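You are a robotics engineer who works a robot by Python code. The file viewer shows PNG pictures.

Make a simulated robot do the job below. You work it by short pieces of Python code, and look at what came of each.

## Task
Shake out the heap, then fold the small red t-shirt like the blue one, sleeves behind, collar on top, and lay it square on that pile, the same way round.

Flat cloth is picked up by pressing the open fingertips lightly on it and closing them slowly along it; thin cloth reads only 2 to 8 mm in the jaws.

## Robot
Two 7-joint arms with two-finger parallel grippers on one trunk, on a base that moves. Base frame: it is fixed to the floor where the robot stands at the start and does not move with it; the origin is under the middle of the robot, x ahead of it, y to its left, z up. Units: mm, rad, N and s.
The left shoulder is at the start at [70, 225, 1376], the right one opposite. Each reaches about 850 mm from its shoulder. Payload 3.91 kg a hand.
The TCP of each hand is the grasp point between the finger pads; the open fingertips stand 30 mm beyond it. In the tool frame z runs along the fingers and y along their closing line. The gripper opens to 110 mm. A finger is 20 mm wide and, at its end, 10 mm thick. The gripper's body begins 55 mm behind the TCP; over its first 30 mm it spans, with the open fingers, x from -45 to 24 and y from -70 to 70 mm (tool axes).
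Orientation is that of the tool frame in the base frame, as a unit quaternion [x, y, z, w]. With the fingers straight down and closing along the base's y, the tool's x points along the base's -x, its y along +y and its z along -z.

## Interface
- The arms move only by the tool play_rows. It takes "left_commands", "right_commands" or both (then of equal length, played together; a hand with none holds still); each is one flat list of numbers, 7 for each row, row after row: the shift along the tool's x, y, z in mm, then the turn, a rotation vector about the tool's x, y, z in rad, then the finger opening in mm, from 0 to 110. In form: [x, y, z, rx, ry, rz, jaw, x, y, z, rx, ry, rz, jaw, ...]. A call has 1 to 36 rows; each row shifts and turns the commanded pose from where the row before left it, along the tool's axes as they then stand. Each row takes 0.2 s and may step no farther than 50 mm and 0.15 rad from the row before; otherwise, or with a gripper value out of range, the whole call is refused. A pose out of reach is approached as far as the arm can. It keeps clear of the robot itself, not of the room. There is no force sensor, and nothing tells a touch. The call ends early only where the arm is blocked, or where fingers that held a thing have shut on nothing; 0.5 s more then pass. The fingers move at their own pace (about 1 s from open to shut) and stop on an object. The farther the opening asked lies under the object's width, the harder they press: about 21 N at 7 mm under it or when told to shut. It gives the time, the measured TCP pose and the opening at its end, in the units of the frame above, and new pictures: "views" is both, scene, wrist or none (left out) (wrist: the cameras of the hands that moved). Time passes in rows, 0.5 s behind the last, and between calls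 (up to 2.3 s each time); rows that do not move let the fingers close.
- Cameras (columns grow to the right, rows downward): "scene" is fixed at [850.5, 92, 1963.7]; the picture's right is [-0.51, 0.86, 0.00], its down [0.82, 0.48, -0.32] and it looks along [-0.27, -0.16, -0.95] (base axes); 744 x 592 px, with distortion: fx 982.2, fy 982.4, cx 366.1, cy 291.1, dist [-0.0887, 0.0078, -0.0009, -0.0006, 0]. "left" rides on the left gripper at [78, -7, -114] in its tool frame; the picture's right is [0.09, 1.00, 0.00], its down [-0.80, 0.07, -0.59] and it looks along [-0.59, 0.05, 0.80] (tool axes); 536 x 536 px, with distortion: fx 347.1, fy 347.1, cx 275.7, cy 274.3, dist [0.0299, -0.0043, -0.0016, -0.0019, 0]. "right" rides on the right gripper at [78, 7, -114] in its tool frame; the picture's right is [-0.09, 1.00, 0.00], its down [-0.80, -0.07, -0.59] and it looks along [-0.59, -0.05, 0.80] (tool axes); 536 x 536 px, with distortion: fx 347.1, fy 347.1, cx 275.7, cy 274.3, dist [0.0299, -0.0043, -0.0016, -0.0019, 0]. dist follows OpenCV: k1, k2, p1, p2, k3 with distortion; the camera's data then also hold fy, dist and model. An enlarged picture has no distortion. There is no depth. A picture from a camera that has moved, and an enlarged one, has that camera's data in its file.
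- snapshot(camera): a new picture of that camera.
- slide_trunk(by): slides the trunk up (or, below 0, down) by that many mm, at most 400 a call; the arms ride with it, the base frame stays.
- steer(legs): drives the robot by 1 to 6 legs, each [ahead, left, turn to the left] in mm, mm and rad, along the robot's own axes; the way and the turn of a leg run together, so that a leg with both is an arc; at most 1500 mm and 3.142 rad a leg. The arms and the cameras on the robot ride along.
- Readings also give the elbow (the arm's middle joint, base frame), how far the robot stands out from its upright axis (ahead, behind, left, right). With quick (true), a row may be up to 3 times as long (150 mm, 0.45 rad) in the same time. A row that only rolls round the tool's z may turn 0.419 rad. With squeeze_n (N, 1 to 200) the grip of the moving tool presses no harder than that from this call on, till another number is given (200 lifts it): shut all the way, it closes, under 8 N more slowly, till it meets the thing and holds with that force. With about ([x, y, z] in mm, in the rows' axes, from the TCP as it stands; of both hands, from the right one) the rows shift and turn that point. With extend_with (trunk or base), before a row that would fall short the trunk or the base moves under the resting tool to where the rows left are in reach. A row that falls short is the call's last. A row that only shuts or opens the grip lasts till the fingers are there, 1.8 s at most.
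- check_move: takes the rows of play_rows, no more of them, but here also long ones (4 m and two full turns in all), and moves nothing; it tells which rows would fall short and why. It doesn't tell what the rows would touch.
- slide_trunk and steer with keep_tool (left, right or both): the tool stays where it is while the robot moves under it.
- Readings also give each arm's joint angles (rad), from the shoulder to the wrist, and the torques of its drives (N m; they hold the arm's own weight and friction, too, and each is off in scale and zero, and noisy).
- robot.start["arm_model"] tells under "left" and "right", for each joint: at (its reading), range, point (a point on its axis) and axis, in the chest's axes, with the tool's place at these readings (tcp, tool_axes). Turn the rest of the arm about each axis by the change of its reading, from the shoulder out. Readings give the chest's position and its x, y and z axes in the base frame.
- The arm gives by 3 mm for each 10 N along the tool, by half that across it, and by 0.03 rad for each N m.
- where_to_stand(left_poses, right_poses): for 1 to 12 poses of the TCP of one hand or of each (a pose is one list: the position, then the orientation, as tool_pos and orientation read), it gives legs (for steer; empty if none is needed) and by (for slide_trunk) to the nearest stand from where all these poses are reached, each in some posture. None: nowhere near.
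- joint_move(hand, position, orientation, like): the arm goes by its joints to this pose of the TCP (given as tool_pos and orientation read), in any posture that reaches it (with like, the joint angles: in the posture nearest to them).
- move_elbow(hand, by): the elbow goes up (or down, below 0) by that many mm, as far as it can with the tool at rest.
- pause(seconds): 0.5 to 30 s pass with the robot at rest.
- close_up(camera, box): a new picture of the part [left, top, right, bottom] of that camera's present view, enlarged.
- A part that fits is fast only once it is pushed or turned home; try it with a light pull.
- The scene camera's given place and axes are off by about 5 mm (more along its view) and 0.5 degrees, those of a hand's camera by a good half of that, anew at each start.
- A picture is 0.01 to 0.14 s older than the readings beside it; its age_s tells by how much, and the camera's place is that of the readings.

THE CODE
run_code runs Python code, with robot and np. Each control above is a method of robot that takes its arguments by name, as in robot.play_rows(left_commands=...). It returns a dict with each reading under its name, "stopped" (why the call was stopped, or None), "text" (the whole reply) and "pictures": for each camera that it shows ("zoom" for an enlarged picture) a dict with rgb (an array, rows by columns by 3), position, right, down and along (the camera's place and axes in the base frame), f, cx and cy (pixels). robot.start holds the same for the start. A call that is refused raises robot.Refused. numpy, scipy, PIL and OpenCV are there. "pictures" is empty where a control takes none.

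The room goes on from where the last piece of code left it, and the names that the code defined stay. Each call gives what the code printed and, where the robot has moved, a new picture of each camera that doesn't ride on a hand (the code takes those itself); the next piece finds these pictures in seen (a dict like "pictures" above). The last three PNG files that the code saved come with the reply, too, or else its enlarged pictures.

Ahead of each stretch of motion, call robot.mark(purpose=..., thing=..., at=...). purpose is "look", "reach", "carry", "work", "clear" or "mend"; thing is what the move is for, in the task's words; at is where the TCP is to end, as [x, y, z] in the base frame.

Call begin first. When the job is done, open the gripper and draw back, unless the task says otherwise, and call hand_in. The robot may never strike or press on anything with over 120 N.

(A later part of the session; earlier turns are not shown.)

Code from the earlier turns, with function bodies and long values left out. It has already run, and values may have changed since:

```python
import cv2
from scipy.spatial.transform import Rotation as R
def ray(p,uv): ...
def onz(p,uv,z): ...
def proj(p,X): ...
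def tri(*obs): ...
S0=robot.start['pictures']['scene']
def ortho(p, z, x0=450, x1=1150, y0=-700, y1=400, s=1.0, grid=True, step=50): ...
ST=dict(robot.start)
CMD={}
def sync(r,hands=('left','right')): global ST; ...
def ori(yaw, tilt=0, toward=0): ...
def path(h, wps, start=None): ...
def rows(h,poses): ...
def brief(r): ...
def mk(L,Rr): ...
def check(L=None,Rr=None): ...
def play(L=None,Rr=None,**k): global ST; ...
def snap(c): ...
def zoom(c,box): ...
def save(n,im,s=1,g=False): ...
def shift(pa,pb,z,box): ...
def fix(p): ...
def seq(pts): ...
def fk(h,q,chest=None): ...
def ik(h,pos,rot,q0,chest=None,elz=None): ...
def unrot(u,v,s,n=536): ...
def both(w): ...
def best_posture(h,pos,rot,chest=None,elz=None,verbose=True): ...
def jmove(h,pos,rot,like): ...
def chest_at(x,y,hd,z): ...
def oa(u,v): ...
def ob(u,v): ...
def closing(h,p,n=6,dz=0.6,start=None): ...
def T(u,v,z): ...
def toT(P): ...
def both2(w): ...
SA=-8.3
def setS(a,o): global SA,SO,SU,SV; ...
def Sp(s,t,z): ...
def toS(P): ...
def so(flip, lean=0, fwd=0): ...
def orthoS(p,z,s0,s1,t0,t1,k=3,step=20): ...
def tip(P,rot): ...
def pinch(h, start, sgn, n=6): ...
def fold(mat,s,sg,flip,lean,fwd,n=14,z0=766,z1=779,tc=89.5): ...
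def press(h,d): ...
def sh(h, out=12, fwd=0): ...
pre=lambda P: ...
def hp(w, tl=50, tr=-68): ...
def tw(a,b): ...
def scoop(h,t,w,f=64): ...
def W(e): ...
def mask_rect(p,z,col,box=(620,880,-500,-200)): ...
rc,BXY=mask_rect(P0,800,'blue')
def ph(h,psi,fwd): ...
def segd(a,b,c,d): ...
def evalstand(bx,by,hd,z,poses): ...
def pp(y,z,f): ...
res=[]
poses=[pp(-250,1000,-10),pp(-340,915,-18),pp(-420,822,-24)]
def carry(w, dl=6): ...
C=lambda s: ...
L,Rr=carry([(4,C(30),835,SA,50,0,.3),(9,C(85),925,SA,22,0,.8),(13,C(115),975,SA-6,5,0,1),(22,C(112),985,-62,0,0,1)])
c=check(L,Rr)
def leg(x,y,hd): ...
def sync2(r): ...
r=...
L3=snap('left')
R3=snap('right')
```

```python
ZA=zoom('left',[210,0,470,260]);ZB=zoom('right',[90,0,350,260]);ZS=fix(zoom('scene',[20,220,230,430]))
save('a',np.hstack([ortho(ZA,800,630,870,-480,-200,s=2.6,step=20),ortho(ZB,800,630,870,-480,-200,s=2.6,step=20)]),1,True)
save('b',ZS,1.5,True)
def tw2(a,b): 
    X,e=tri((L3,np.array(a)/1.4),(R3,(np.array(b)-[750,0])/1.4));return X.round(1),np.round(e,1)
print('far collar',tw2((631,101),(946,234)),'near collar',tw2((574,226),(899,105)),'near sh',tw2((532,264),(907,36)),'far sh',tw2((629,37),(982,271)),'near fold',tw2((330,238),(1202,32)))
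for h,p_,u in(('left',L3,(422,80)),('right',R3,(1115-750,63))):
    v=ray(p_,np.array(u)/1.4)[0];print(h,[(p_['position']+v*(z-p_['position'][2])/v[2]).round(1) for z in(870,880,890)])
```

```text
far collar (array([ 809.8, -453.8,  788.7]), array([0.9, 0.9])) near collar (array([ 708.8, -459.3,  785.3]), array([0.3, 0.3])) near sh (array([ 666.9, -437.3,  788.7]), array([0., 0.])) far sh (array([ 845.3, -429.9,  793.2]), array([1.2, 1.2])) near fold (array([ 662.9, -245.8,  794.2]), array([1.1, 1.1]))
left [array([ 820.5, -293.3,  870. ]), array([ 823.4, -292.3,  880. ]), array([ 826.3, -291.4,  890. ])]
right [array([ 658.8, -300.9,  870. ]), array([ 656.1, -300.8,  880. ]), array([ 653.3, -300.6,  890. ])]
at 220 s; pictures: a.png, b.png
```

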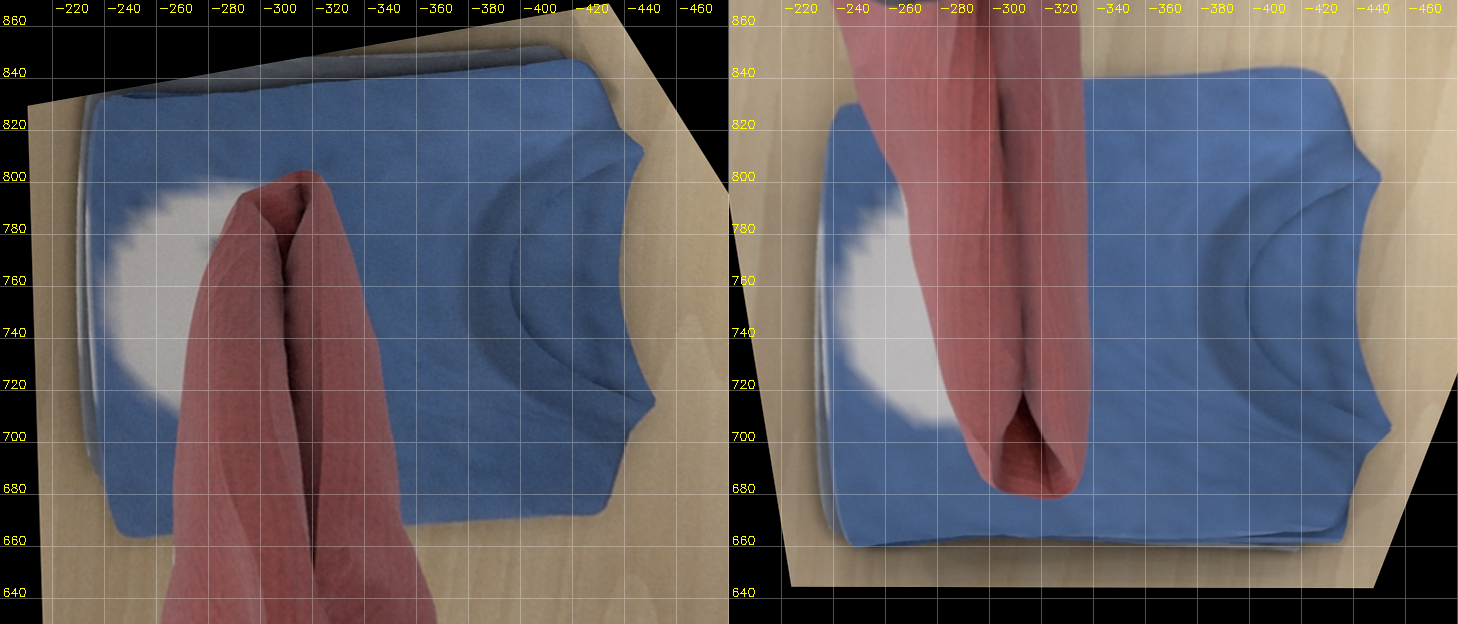

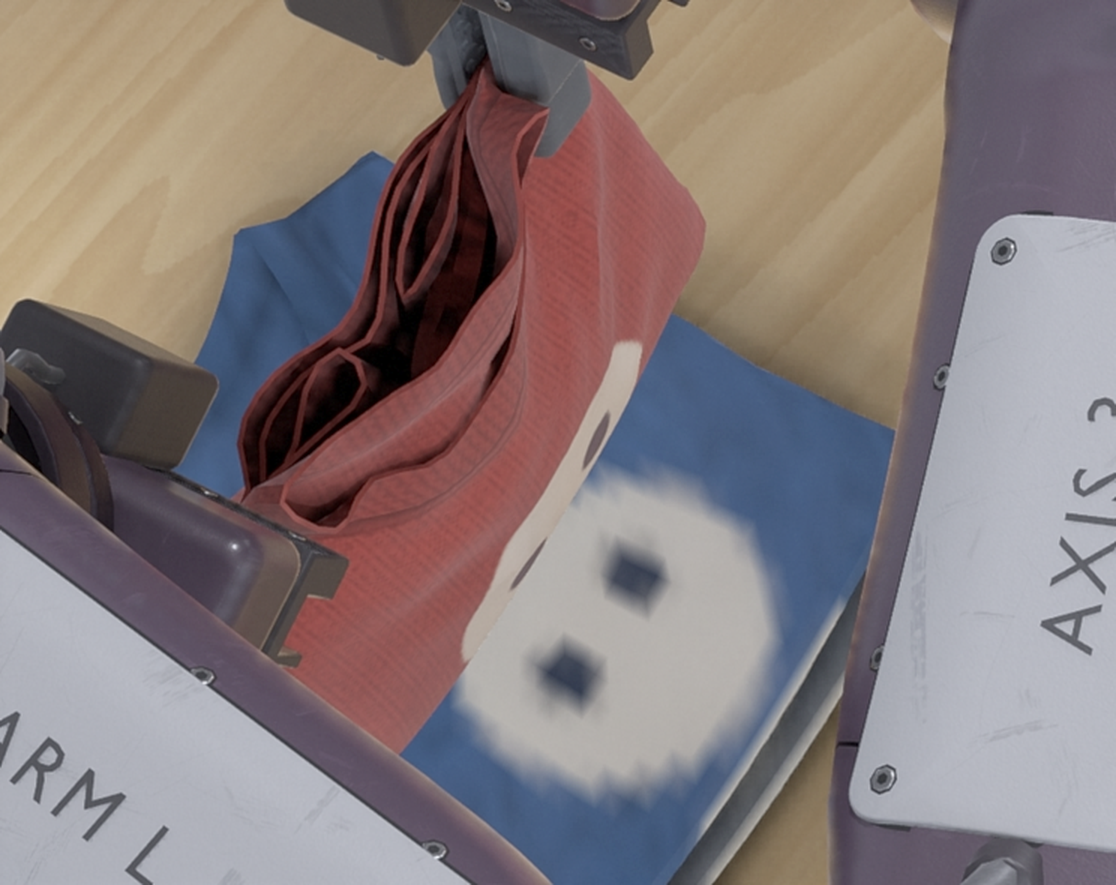

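```python
PSI=-87.2;PU=np.array([np.cos(np.radians(PSI)),np.sin(np.radians(PSI)),0]);PV=np.array([-PU[1],PU[0],0]);PO=np.array([747.3,-235,0])
def place(w):
    # w: (row, a along the pile from its fold end, z, fwd, jaw, left's extra along, left's extra up)
    return [path(h,[(i,tip(PO+(a+(ea if h=='left' else 0))*PU+sg*64*PV+[0,0,z+(ez if h=='left' else 0)],ph(h,PSI,f)),ph(h,PSI,f),j) for i,a,z,f,j,ea,ez in w]) for h,sg in(('left',1),('right',-1))]
L,Rr=place([(6,3,992,-10,0,0,6),(9,16,966,-13,0,1,6),(16,90,898,-19,0,4,4),(22,146,842,-23,0,7,1),(25,161,824,-24,0,8,0)])
c=check(L,Rr)
```

```text
left_commands 25 max step 17.3 turn 0.029
right_commands 25 max step 18.9 turn 0.029
every row is in reach
at 220 s; pictures: scene
```

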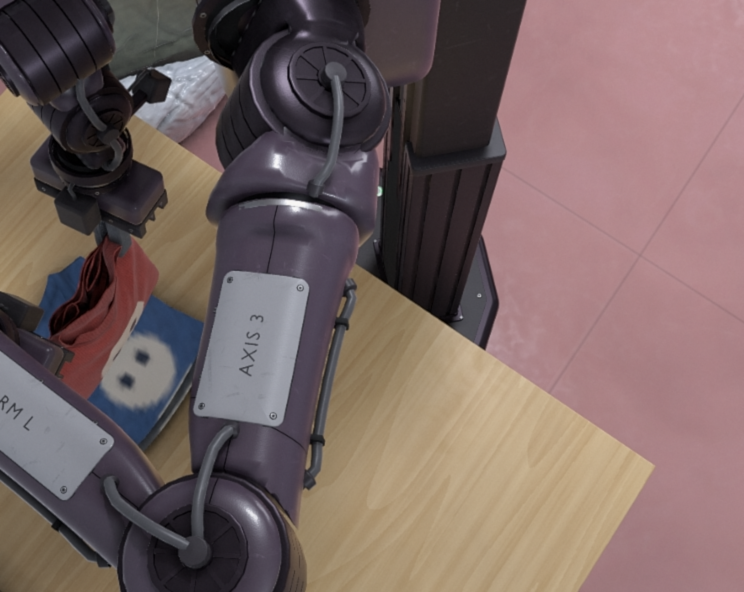

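```python
robot.mark(purpose='carry',thing='folded red t-shirt onto the pile',at=[float(v) for v in L[-1][0]])
play(L[:12],Rr[:12])
L3=snap('left');R3=snap('right');save('b',np.hstack([L3['rgb'],R3['rgb']]),1.4,True)
save('a',np.hstack([ortho(p_,808,630,870,-480,-200,s=2.6,step=20) for p_ in(L3,R3)]),1,True)
```

```text
t 224.0 stopped None base [379.7, -204.6, -0.839] chest z 1354.9
left [819.4, -288.4, 971.7] err [-0.7 -3.1  0.7] rot err 0.003 open 8.1 elbow [893.0, -102.0, 1365.0] q [1.674, 0.909, -2.155, 1.855, -1.279, 0.187, 0.241]
right [678.3, -290.9, 966.1] err [-1.4 -0.9  0.5] rot err 0.001 open 7.8 elbow [483.0, -598.0, 1298.0] q [1.398, -0.07, -1.904, 1.758, -0.934, -0.229, 2.454]
at 225 s; pictures: scene, b.png, a.png
```

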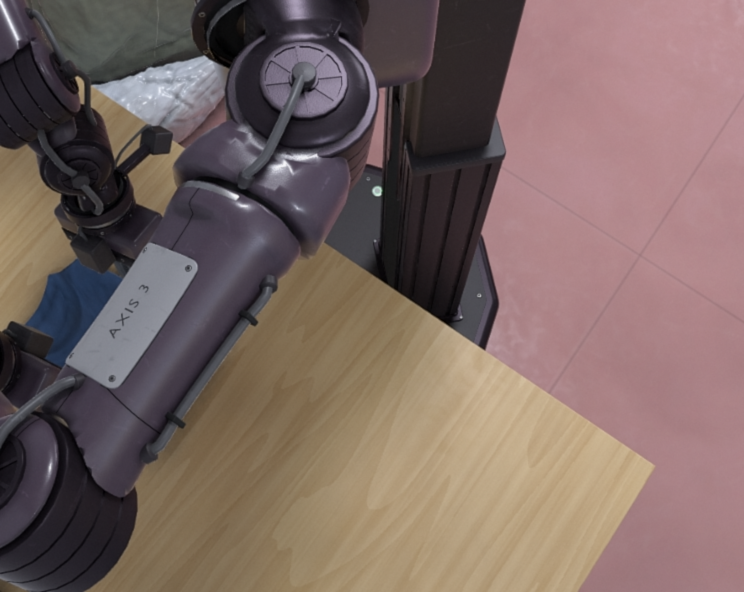

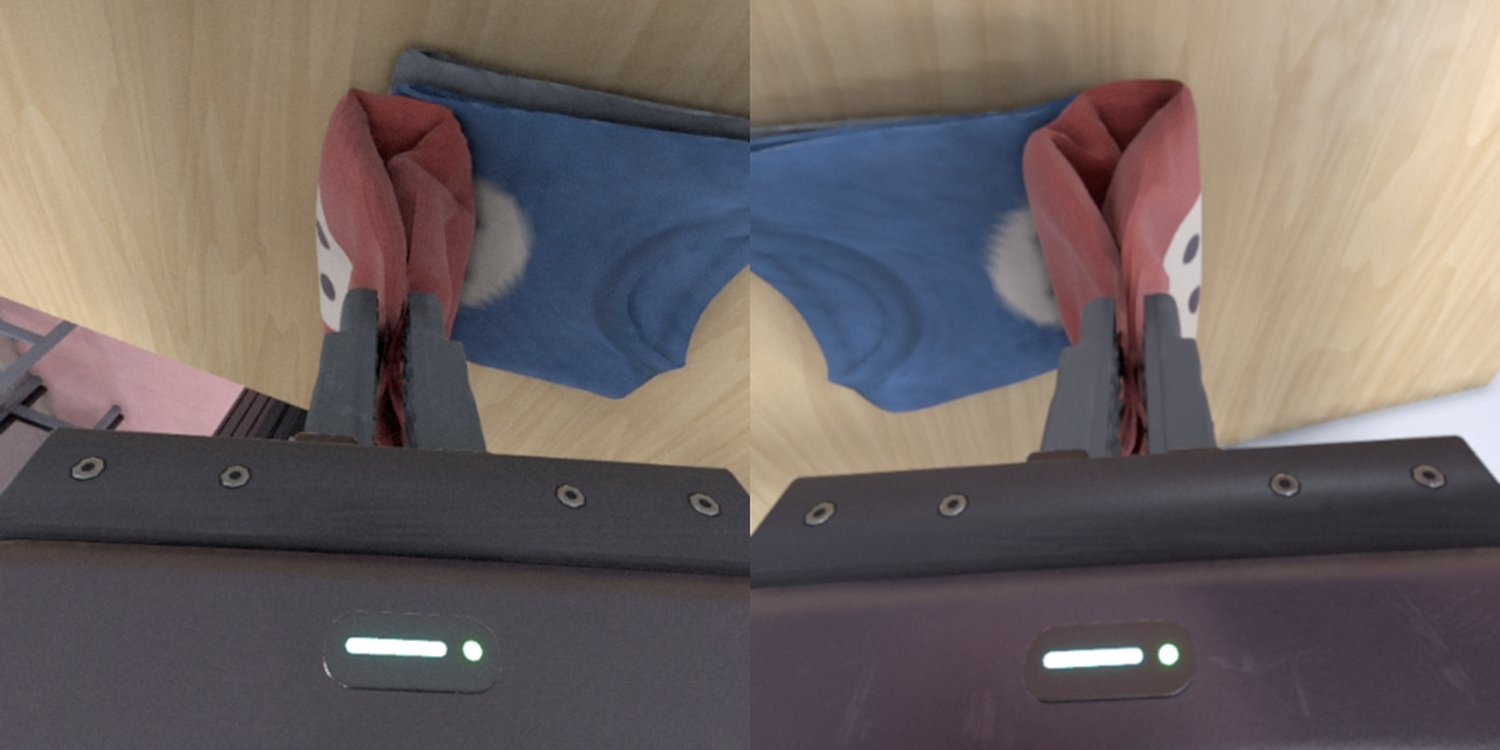

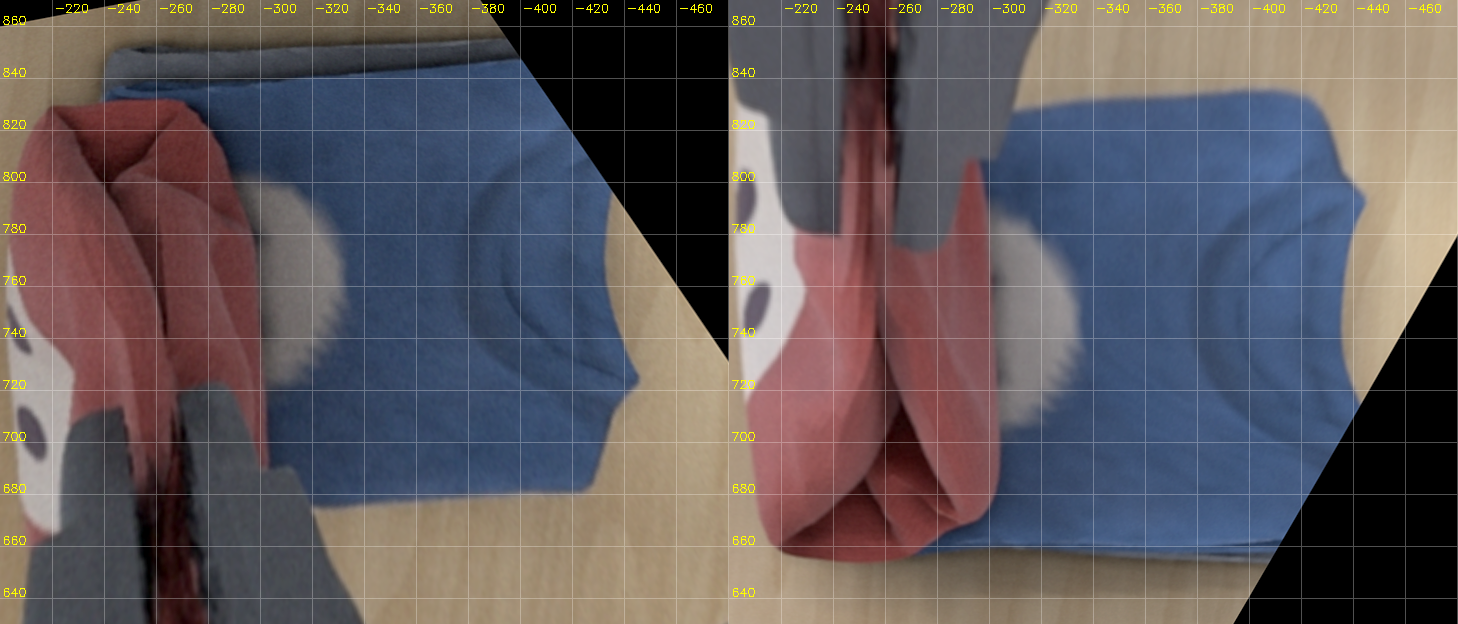

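```python
play(L[12:],Rr[12:])
L3=snap('left');R3=snap('right');save('b',np.hstack([L3['rgb'],R3['rgb']]),1.4,True)
save('a',np.hstack([ortho(p_,812,630,870,-480,-200,s=2.6,step=20) for p_ in(L3,R3)]),1,True)
```

```text
t 231.7 stopped None base [379.7, -204.6, -0.839] chest z 1355.7
left [826.2, -415.2, 852.3] err [-0.1 -2.9  1.5] rot err 0.003 open 8.1 elbow [813.0, -293.0, 1272.0] q [1.328, 0.182, -2.253, 0.881, -1.25, 0.49, 0.086]
right [685.4, -411.4, 850.9] err [-0.2 -0.2  0.1] rot err 0.002 open 7.8 elbow [424.0, -634.0, 1248.0] q [1.234, 0.15, -2.066, 1.424, -0.63, 0.052, 1.969]
at 232 s; pictures: scene, b.png, a.png
```

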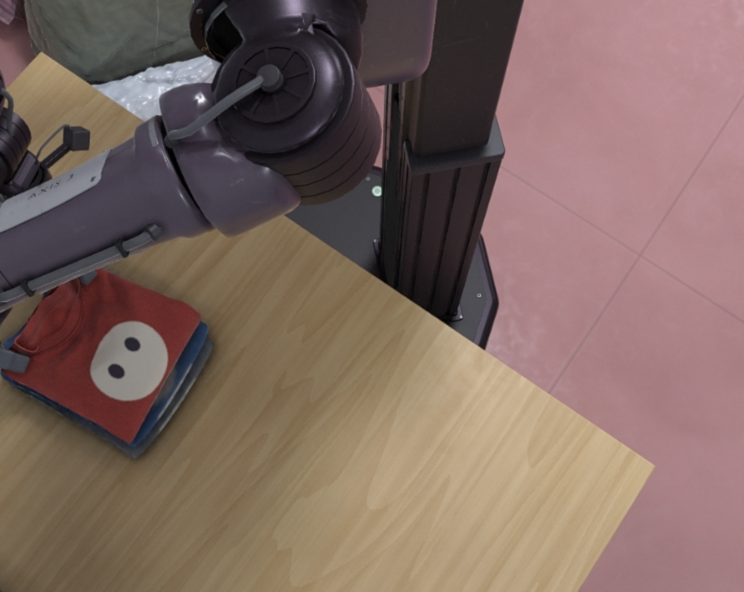

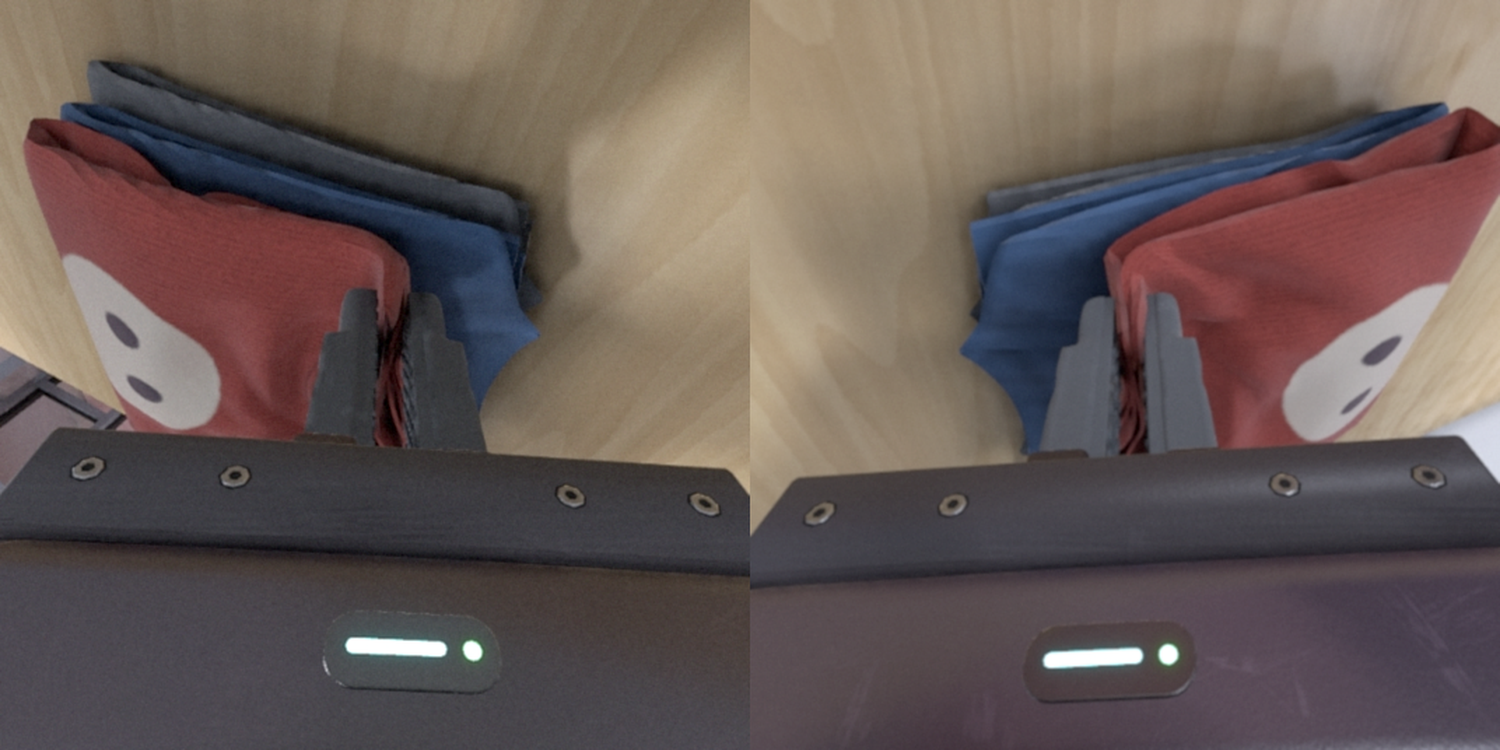

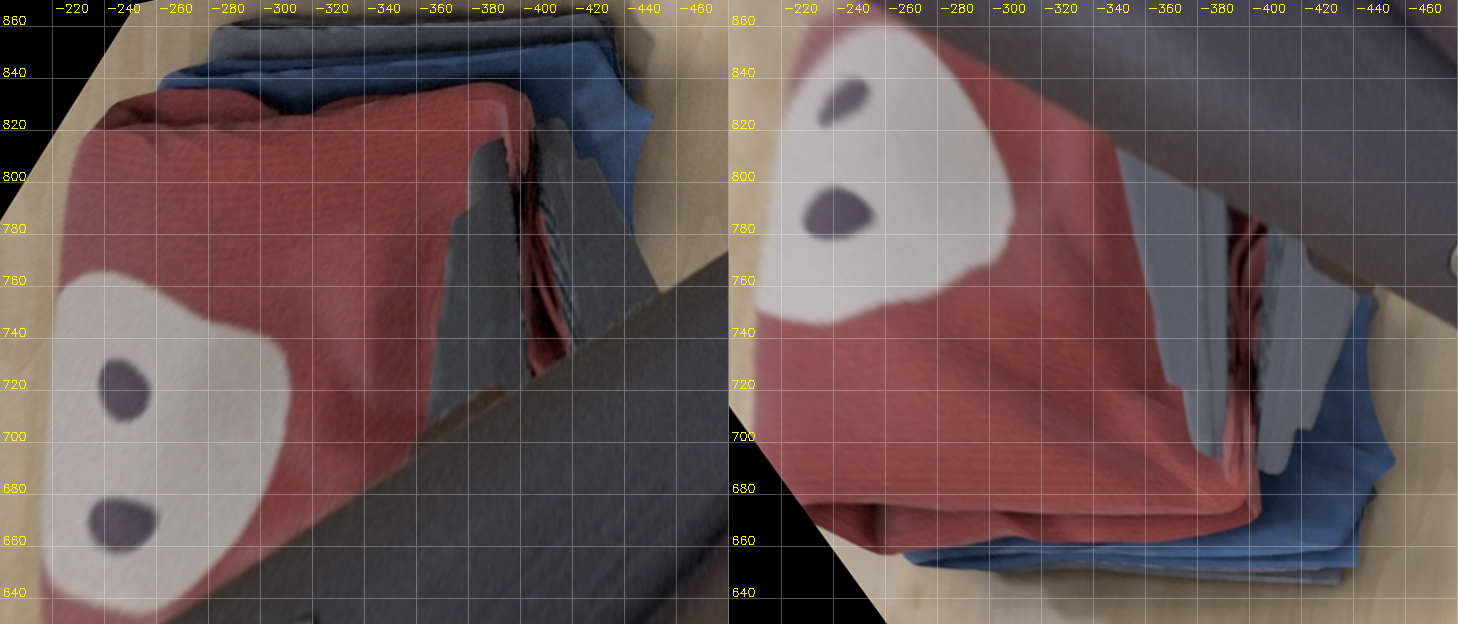

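```python
ZS=fix(zoom('scene',[0,240,230,470]));save('a',ZS,1.5,True)
print('eyes',tw2((121,329),(1357,401)),tw2((144,389),(1381,351)))
print('far fold corner',tri((fix(snap('scene')),(130,443)),(L3,(36/1.4,121/1.4))),'blue',tri((S0f:=fix(S0),(134,447)),(L3,(66/1.4,105/1.4))))
print('near fold corner',tri((S0f,(200,314)),(R3,((1490-750)/1.4,115/1.4))),'blue',tri((S0f,(207,325)),(R3,((1443-750)/1.4,104/1.4))))
```

```text
eyes (array([ 770.8, -293.9,  843.4]), array([0.3, 0.3])) (array([ 734.6, -296.4,  845.4]), array([0.4, 0.4]))
far fold corner (array([ 827.82721795, -241.51915908,  809.04986659]), [np.float64(0.13511595335368295), np.float64(0.1351159533535929)]) blue (array([ 828.83492278, -239.48439738,  792.69812143]), [np.float64(0.0013174109342882925), np.float64(0.0013174109342094632)])
near fold corner (array([ 655.48301072, -255.37223988,  820.82189863]), [np.float64(2.230364720066493), np.float64(2.2303647200665924)]) blue (array([ 659.2177485 , -247.87303853,  796.03420737]), [np.float64(2.8875162994503114), np.float64(2.887516299450364)])
at 232 s; pictures: a.png
```

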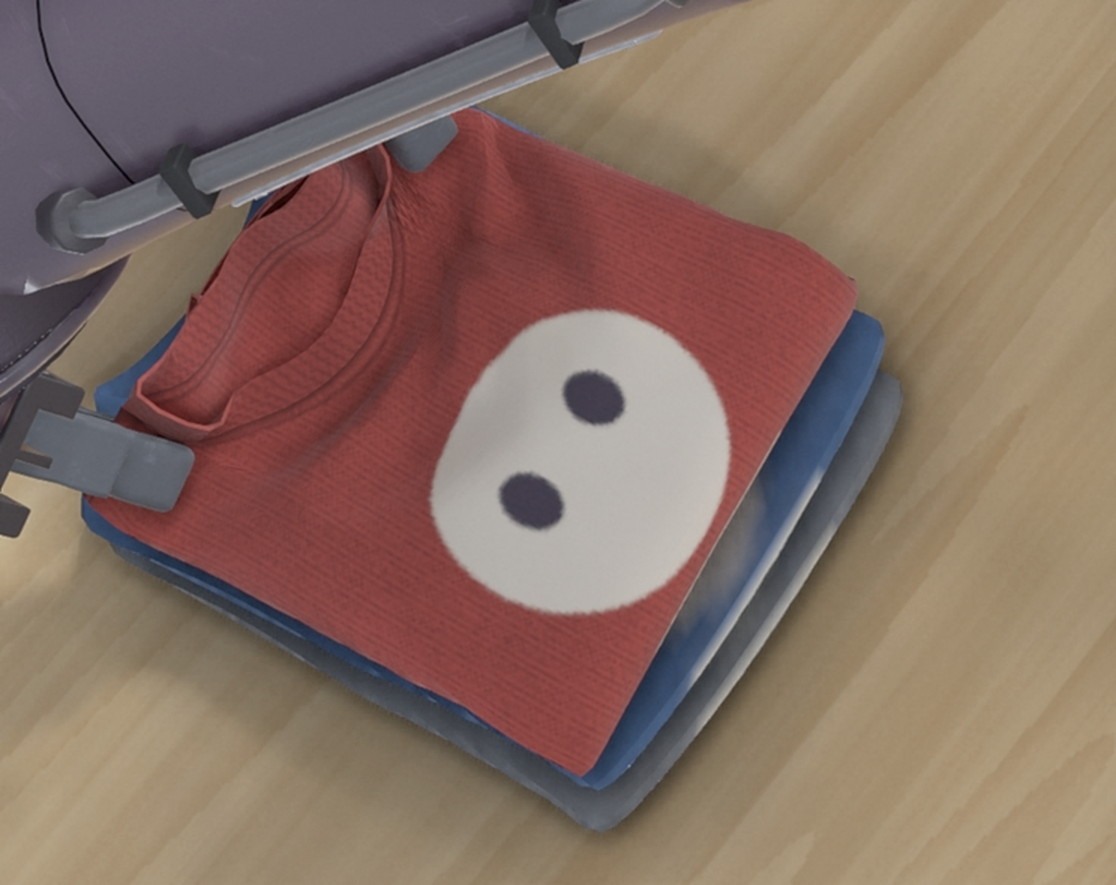

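```python
def rel(w):
    # upper pad tip (a,z), opening j
    out=[]
    for i,a,z,j,f in w:
        out.append((i,a+np.cos(np.radians(f))*j/2,z-np.sin(np.radians(f))*j/2,-f,j,8,0))
    return place(out)
L,Rr=rel([(2,158,827,28,24),(4,161,828,54,22),(8,188,828,58,18),(12,196,880,60,14)])
c=check(L,Rr)
if 'short' not in c['text']:
    robot.mark(purpose='clear',thing='folded red t-shirt on the pile',at=[float(v) for v in L[-1][0]])
    play(L,Rr)
    L3=snap('left');R3=snap('right');save('b',np.hstack([L3['rgb'],R3['rgb']]),1.4,True)
    ZS=fix(zoom('scene',[0,240,230,470]));save('a',ZS,1.5,True)
```

```text
left_commands 12 max step 19.6 turn 0.017
right_commands 12 max step 19.6 turn 0.017
every row is in reach
t 234.7 stopped None base [379.7, -204.6, -0.839] chest z 1353.3
left [829.2, -474.4, 902.7] err [ 0.  -2.9  1.5] rot err 0.004 open 58.8 elbow [830.0, -285.0, 1305.0] q [1.443, 0.248, -2.128, 1.004, -1.22, 0.429, 0.122]
right [687.9, -470.1, 901.2] err [-0.6  0.3 -0. ] rot err 0.004 open 58.5 elbow [420.0, -655.0, 1302.0] q [1.428, 0.209, -2.077, 1.571, -0.735, -0.021, 2.04]
at 235 s; pictures: scene, b.png, a.png
```

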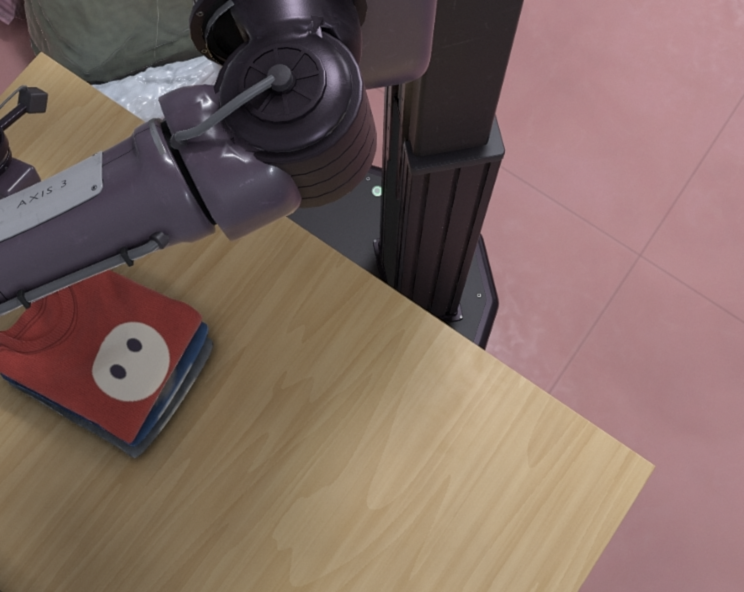

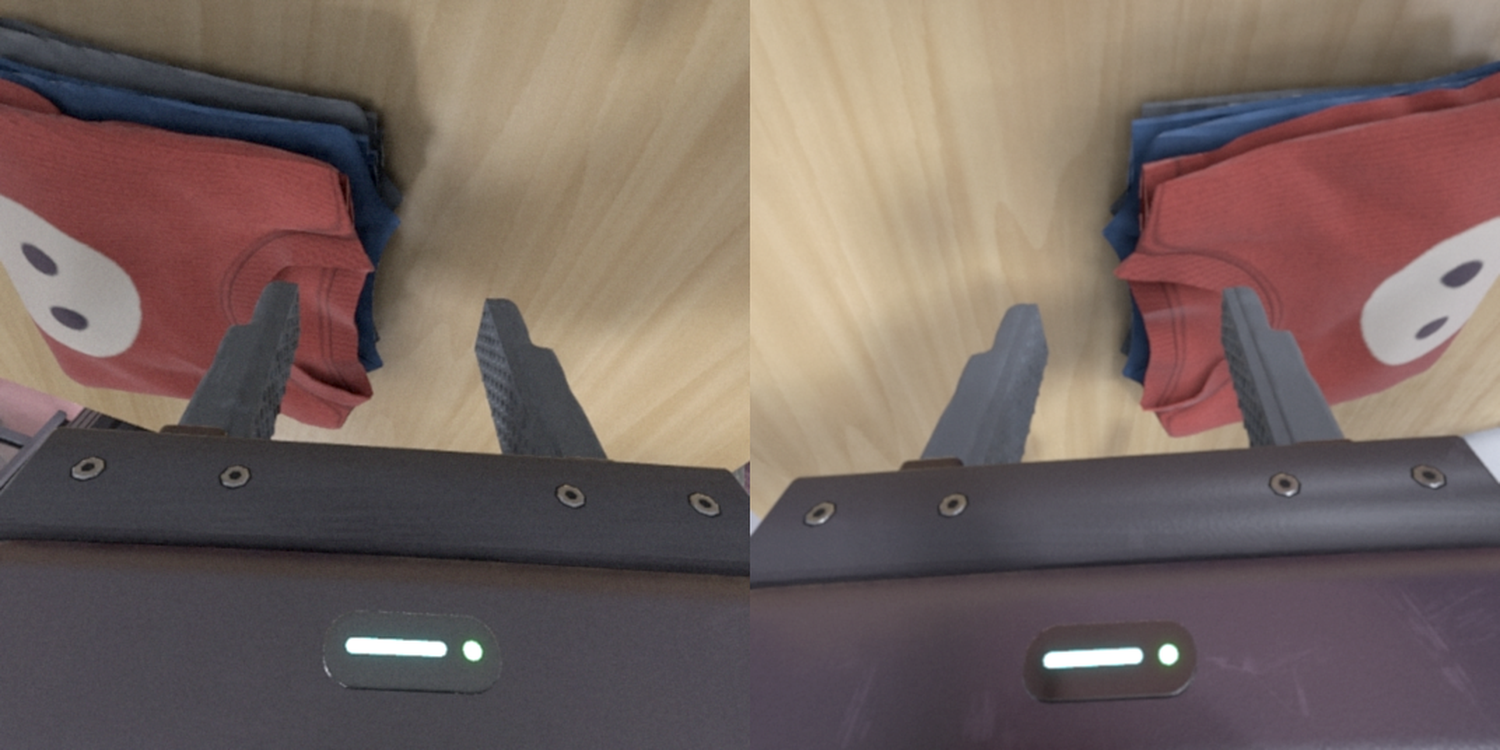

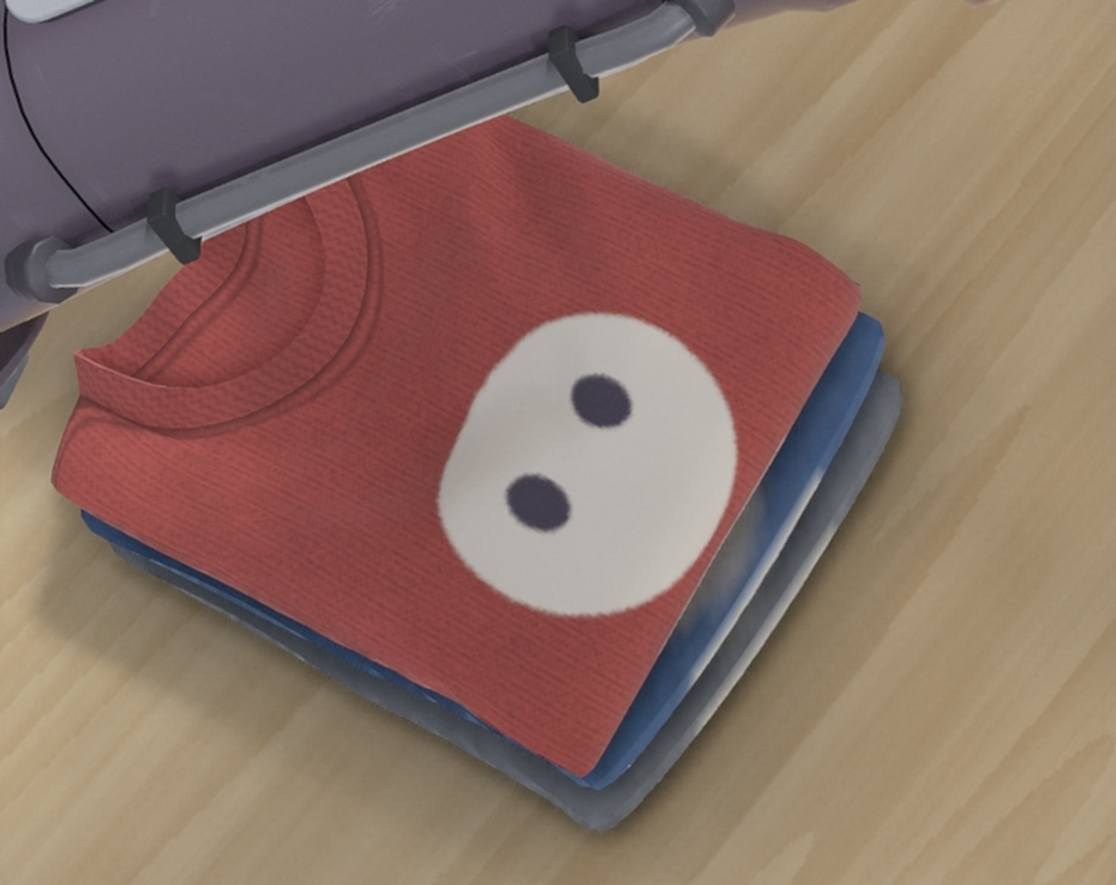

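```python
print('eyes',tw2((39,259),(1432,328)),tw2((68,318),(1461,274)))
print('collar tips',tw2((373,268),(1142,404)),tw2((372,396),(1116,274)))
print('shoulders',tw2((337,168),(1171,436)),tw2((338,428),(1155,185)))
print('neck low',tri((ZS,(300/1.5,330/1.5)),(L3,(252/1.4,310/1.4))))
def top(p,z): return ortho(p,z,630,870,-490,-200,s=2.6,step=20)
im=top(ZS,822)
for x,y in BXY[::3]: cv2.circle(im,(int((-200-y)*2.6),int((870-x)*2.6)),1,(0,255,255),-1)
save('a',im,1.4)
ZA=zoom('left',[0,0,300,300]);ZB=zoom('right',[236,0,536,300]);save('b',np.hstack([ZA['rgb'][::-1,::-1],ZB['rgb'][::-1,::-1]]),1.5,True)
```

```text
eyes (array([ 769.6, -293.6,  843.1]), array([0.5, 0.5])) (array([ 734.1, -295.4,  844.2]), array([0.3, 0.3]))
collar tips (array([ 802.3, -450.1,  822.6]), array([0.1, 0.1])) (array([ 714.1, -458.6,  819.3]), array([0.1, 0.1]))
shoulders (array([ 841.3, -431.6,  822.1]), array([0.4, 0.4])) (array([ 676.3, -441.1,  821.3]), array([0.1, 0.1]))
neck low (array([ 758.75466986, -393.65474814,  826.731519  ]), [np.float64(2.3154940532716144), np.float64(2.315494053271712)])
at 235 s; pictures: a.png, b.png
```

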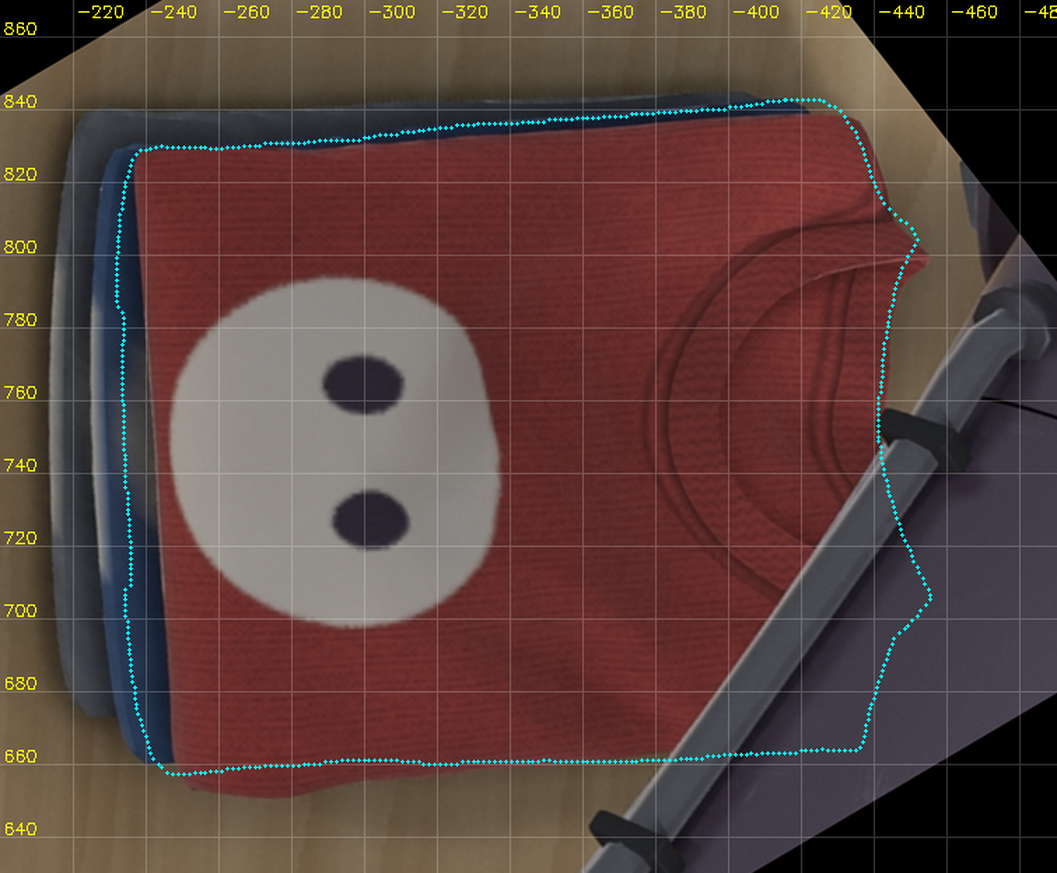

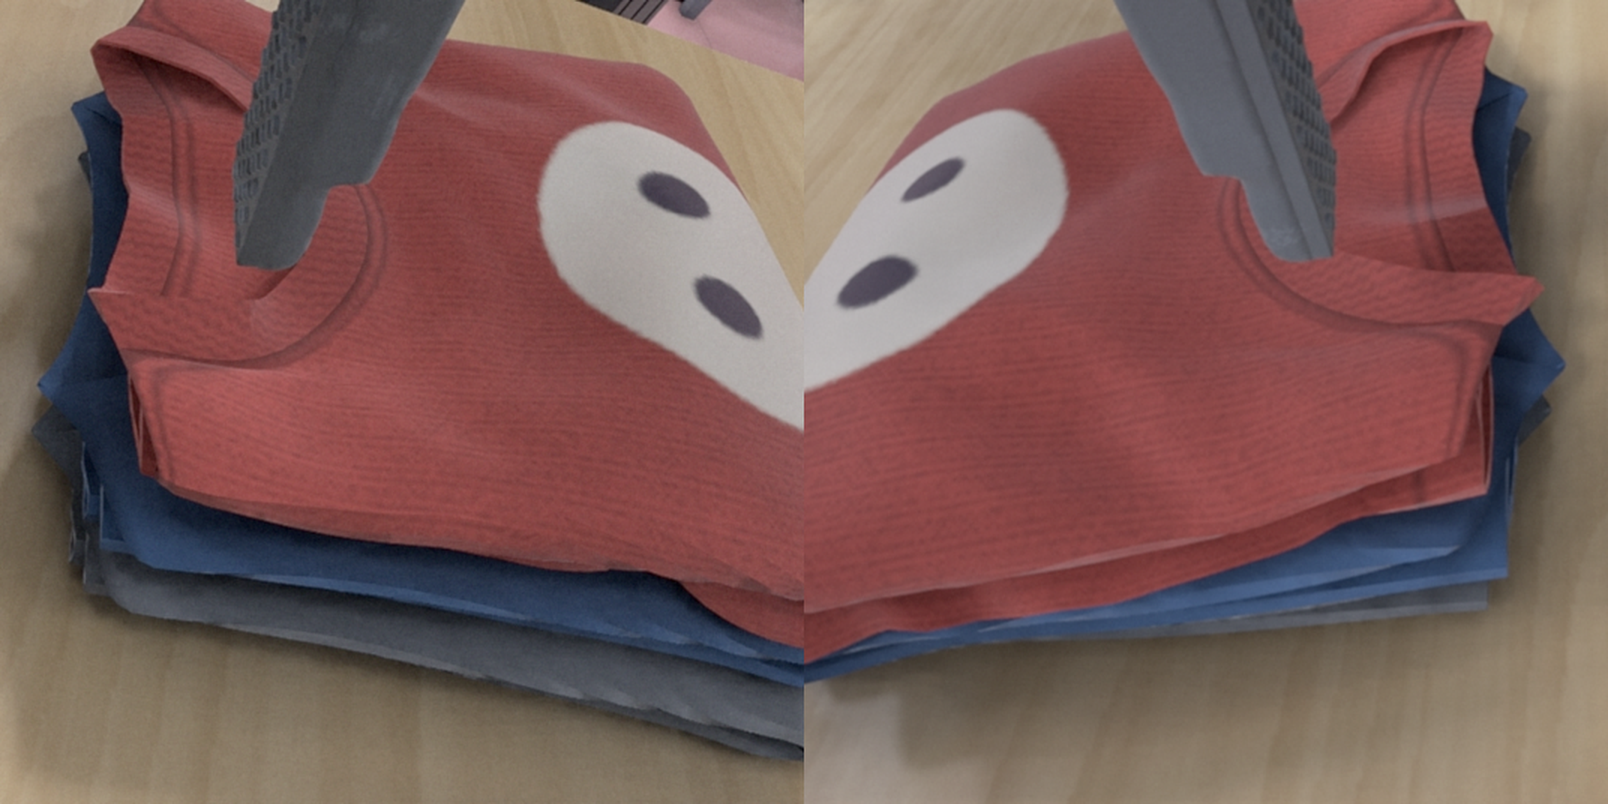

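```python
qp=ori(PSI-90)
L=path('left',[(8,tip([753,-288,880],qp),qp,44),(13,tip([752,-285,820],qp),qp,44),(15,tip([752,-285,819.5],qp),qp,44),(20,tip([754,-283,890],qp),qp,44)])
Rr=path('right',[(8,[590,-520,990],ori(PSI+90),110)])
c=check(L,Rr)
if 'short' not in c['text']:
    robot.mark(purpose='work',thing='pat the folded red t-shirt flat',at=[752,-285,850])
    play(L,Rr)
    L3=snap('left');R3=snap('right');save('b',np.hstack([L3['rgb'],R3['rgb']]),1.4,True)
```

```text
left_commands 20 max step 38.9 turn 0.040
right_commands 20 max step 17.7 turn 0.040
every row is in reach
t 240.0 stopped None base [379.7, -204.6, -0.839] chest z 1354.8
left [753.8, -285.7, 920.8] err [-0.2 -2.7  0.8] rot err 0.003 open 43.7 elbow [890.0, -71.0, 1324.0] q [1.45, 1.009, -2.121, 2.15, -1.031, -0.403, 0.368]
right [588.4, -519.3, 990.0] err [-1.6  0.7  0. ] rot err 0.001 open 109.9 elbow [387.0, -678.0, 1384.0] q [1.705, 0.346, -2.063, 1.953, -1.108, -0.047, 2.248]
at 240 s; pictures: scene, b.png
```

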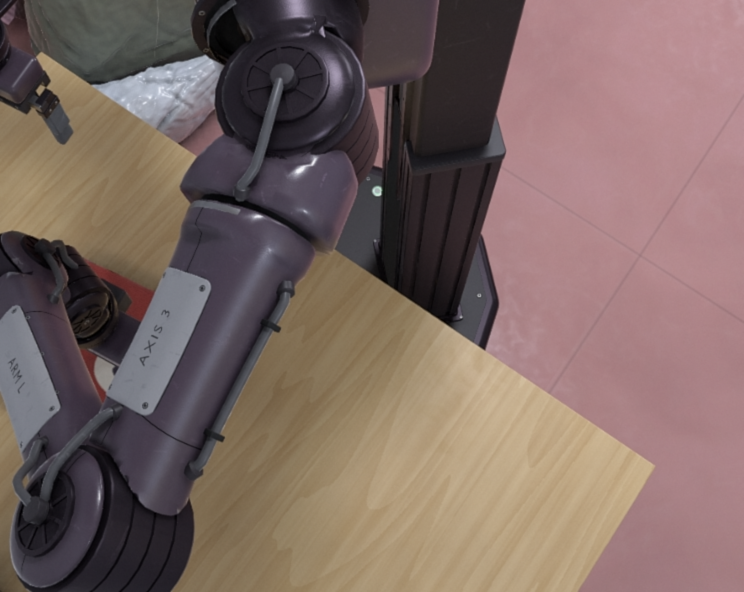

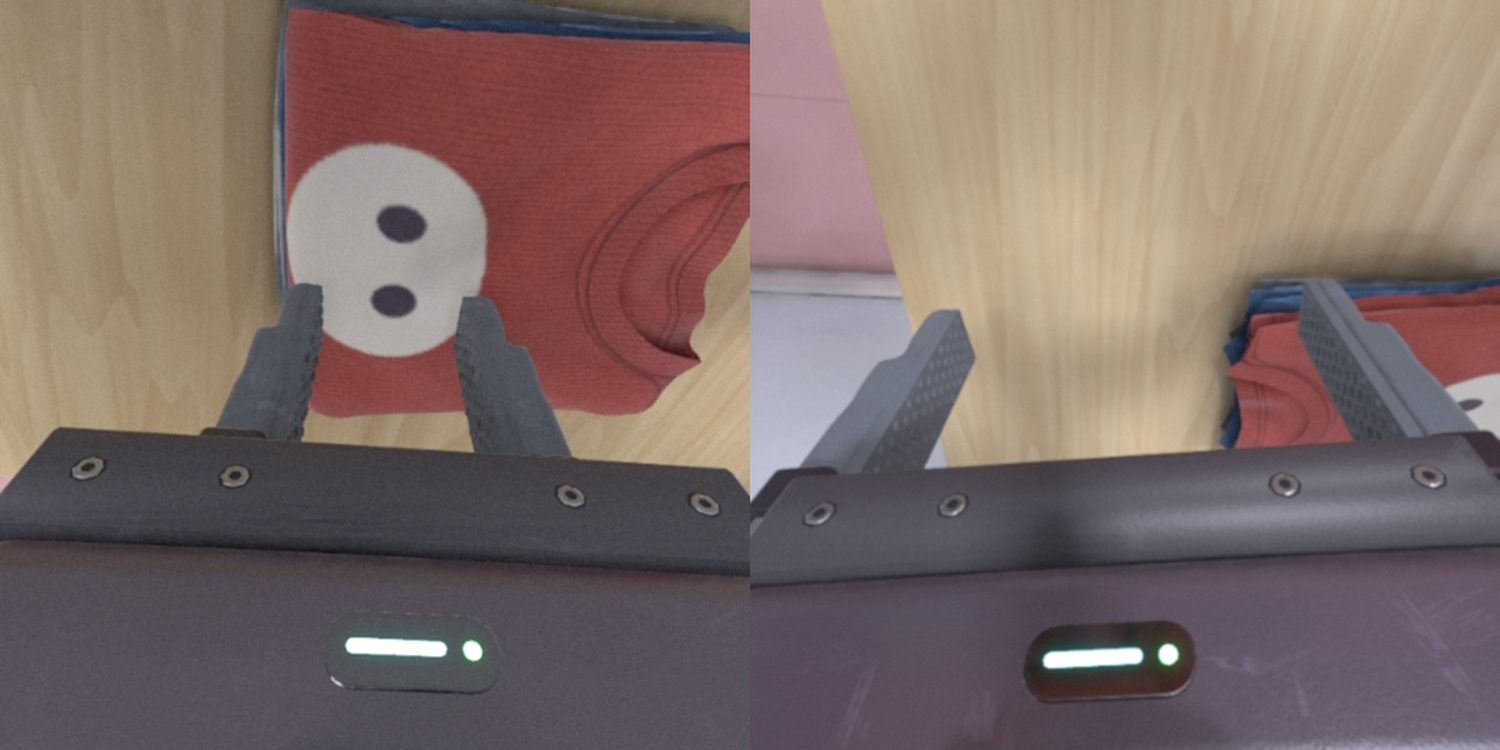

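```python
LP=L3
L=path('left',[(10,[870,-70,1000],ori(PSI-70),110)])
c=check(L,None)
if 'short' not in c['text']:
    robot.mark(purpose='clear',thing='pile with the folded red t-shirt',at=[870,-70,1000])
    play(L,None)
    ZS=fix(zoom('scene',[0,240,230,470]));save('b',ZS,1.5,True)
    im=top(ZS,820)
    for x,y in BXY[::3]: cv2.circle(im,(int((-200-y)*2.6),int((870-x)*2.6)),1,(0,255,255),-1)
    save('a',im,1.4)
    print(mask_rect(ZS,820,'red')[0],rc)
    L3=snap('left');save('c',L3['rgb'][::-1,::-1],1.6,True)
    print(tri((LP,(393/1.4,301/1.4)),(R3,((1470-750)/1.4,404/1.4))))
```

```text
left_commands 10 max step 25.5 turn 0.035
every row is in reach
t 242.6 stopped None base [379.7, -204.6, -0.839] chest z 1354.8
left [868.8, -72.6, 1000.4] err [-1.2 -2.6  0.4] rot err 0.004 open 109.9 elbow [727.0, 162.0, 1356.0] q [1.51, 2.009, -1.88, 2.203, -1.253, -0.194, -0.175]
right [588.5, -519.2, 990.5] err [-1.5  0.8  0.5] rot err 0.001 open 109.9 elbow [386.0, -678.0, 1384.0] q [1.705, 0.347, -2.065, 1.95, -1.108, -0.044, 2.243]
((746.4979248046875, -349.39263916015625), (179.08999633789062, 218.23109436035156), 3.998041868209839) ((749.6277465820312, -343.34417724609375), (180.44789123535156, 221.10887145996094), 2.0558888912200928)
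(array([ 733.73497755, -291.7699307 ,  837.3282374 ]), [np.float64(0.680425663036792), np.float64(0.6804256630366184)])
at 243 s; pictures: scene, b.png, a.png, c.png
```

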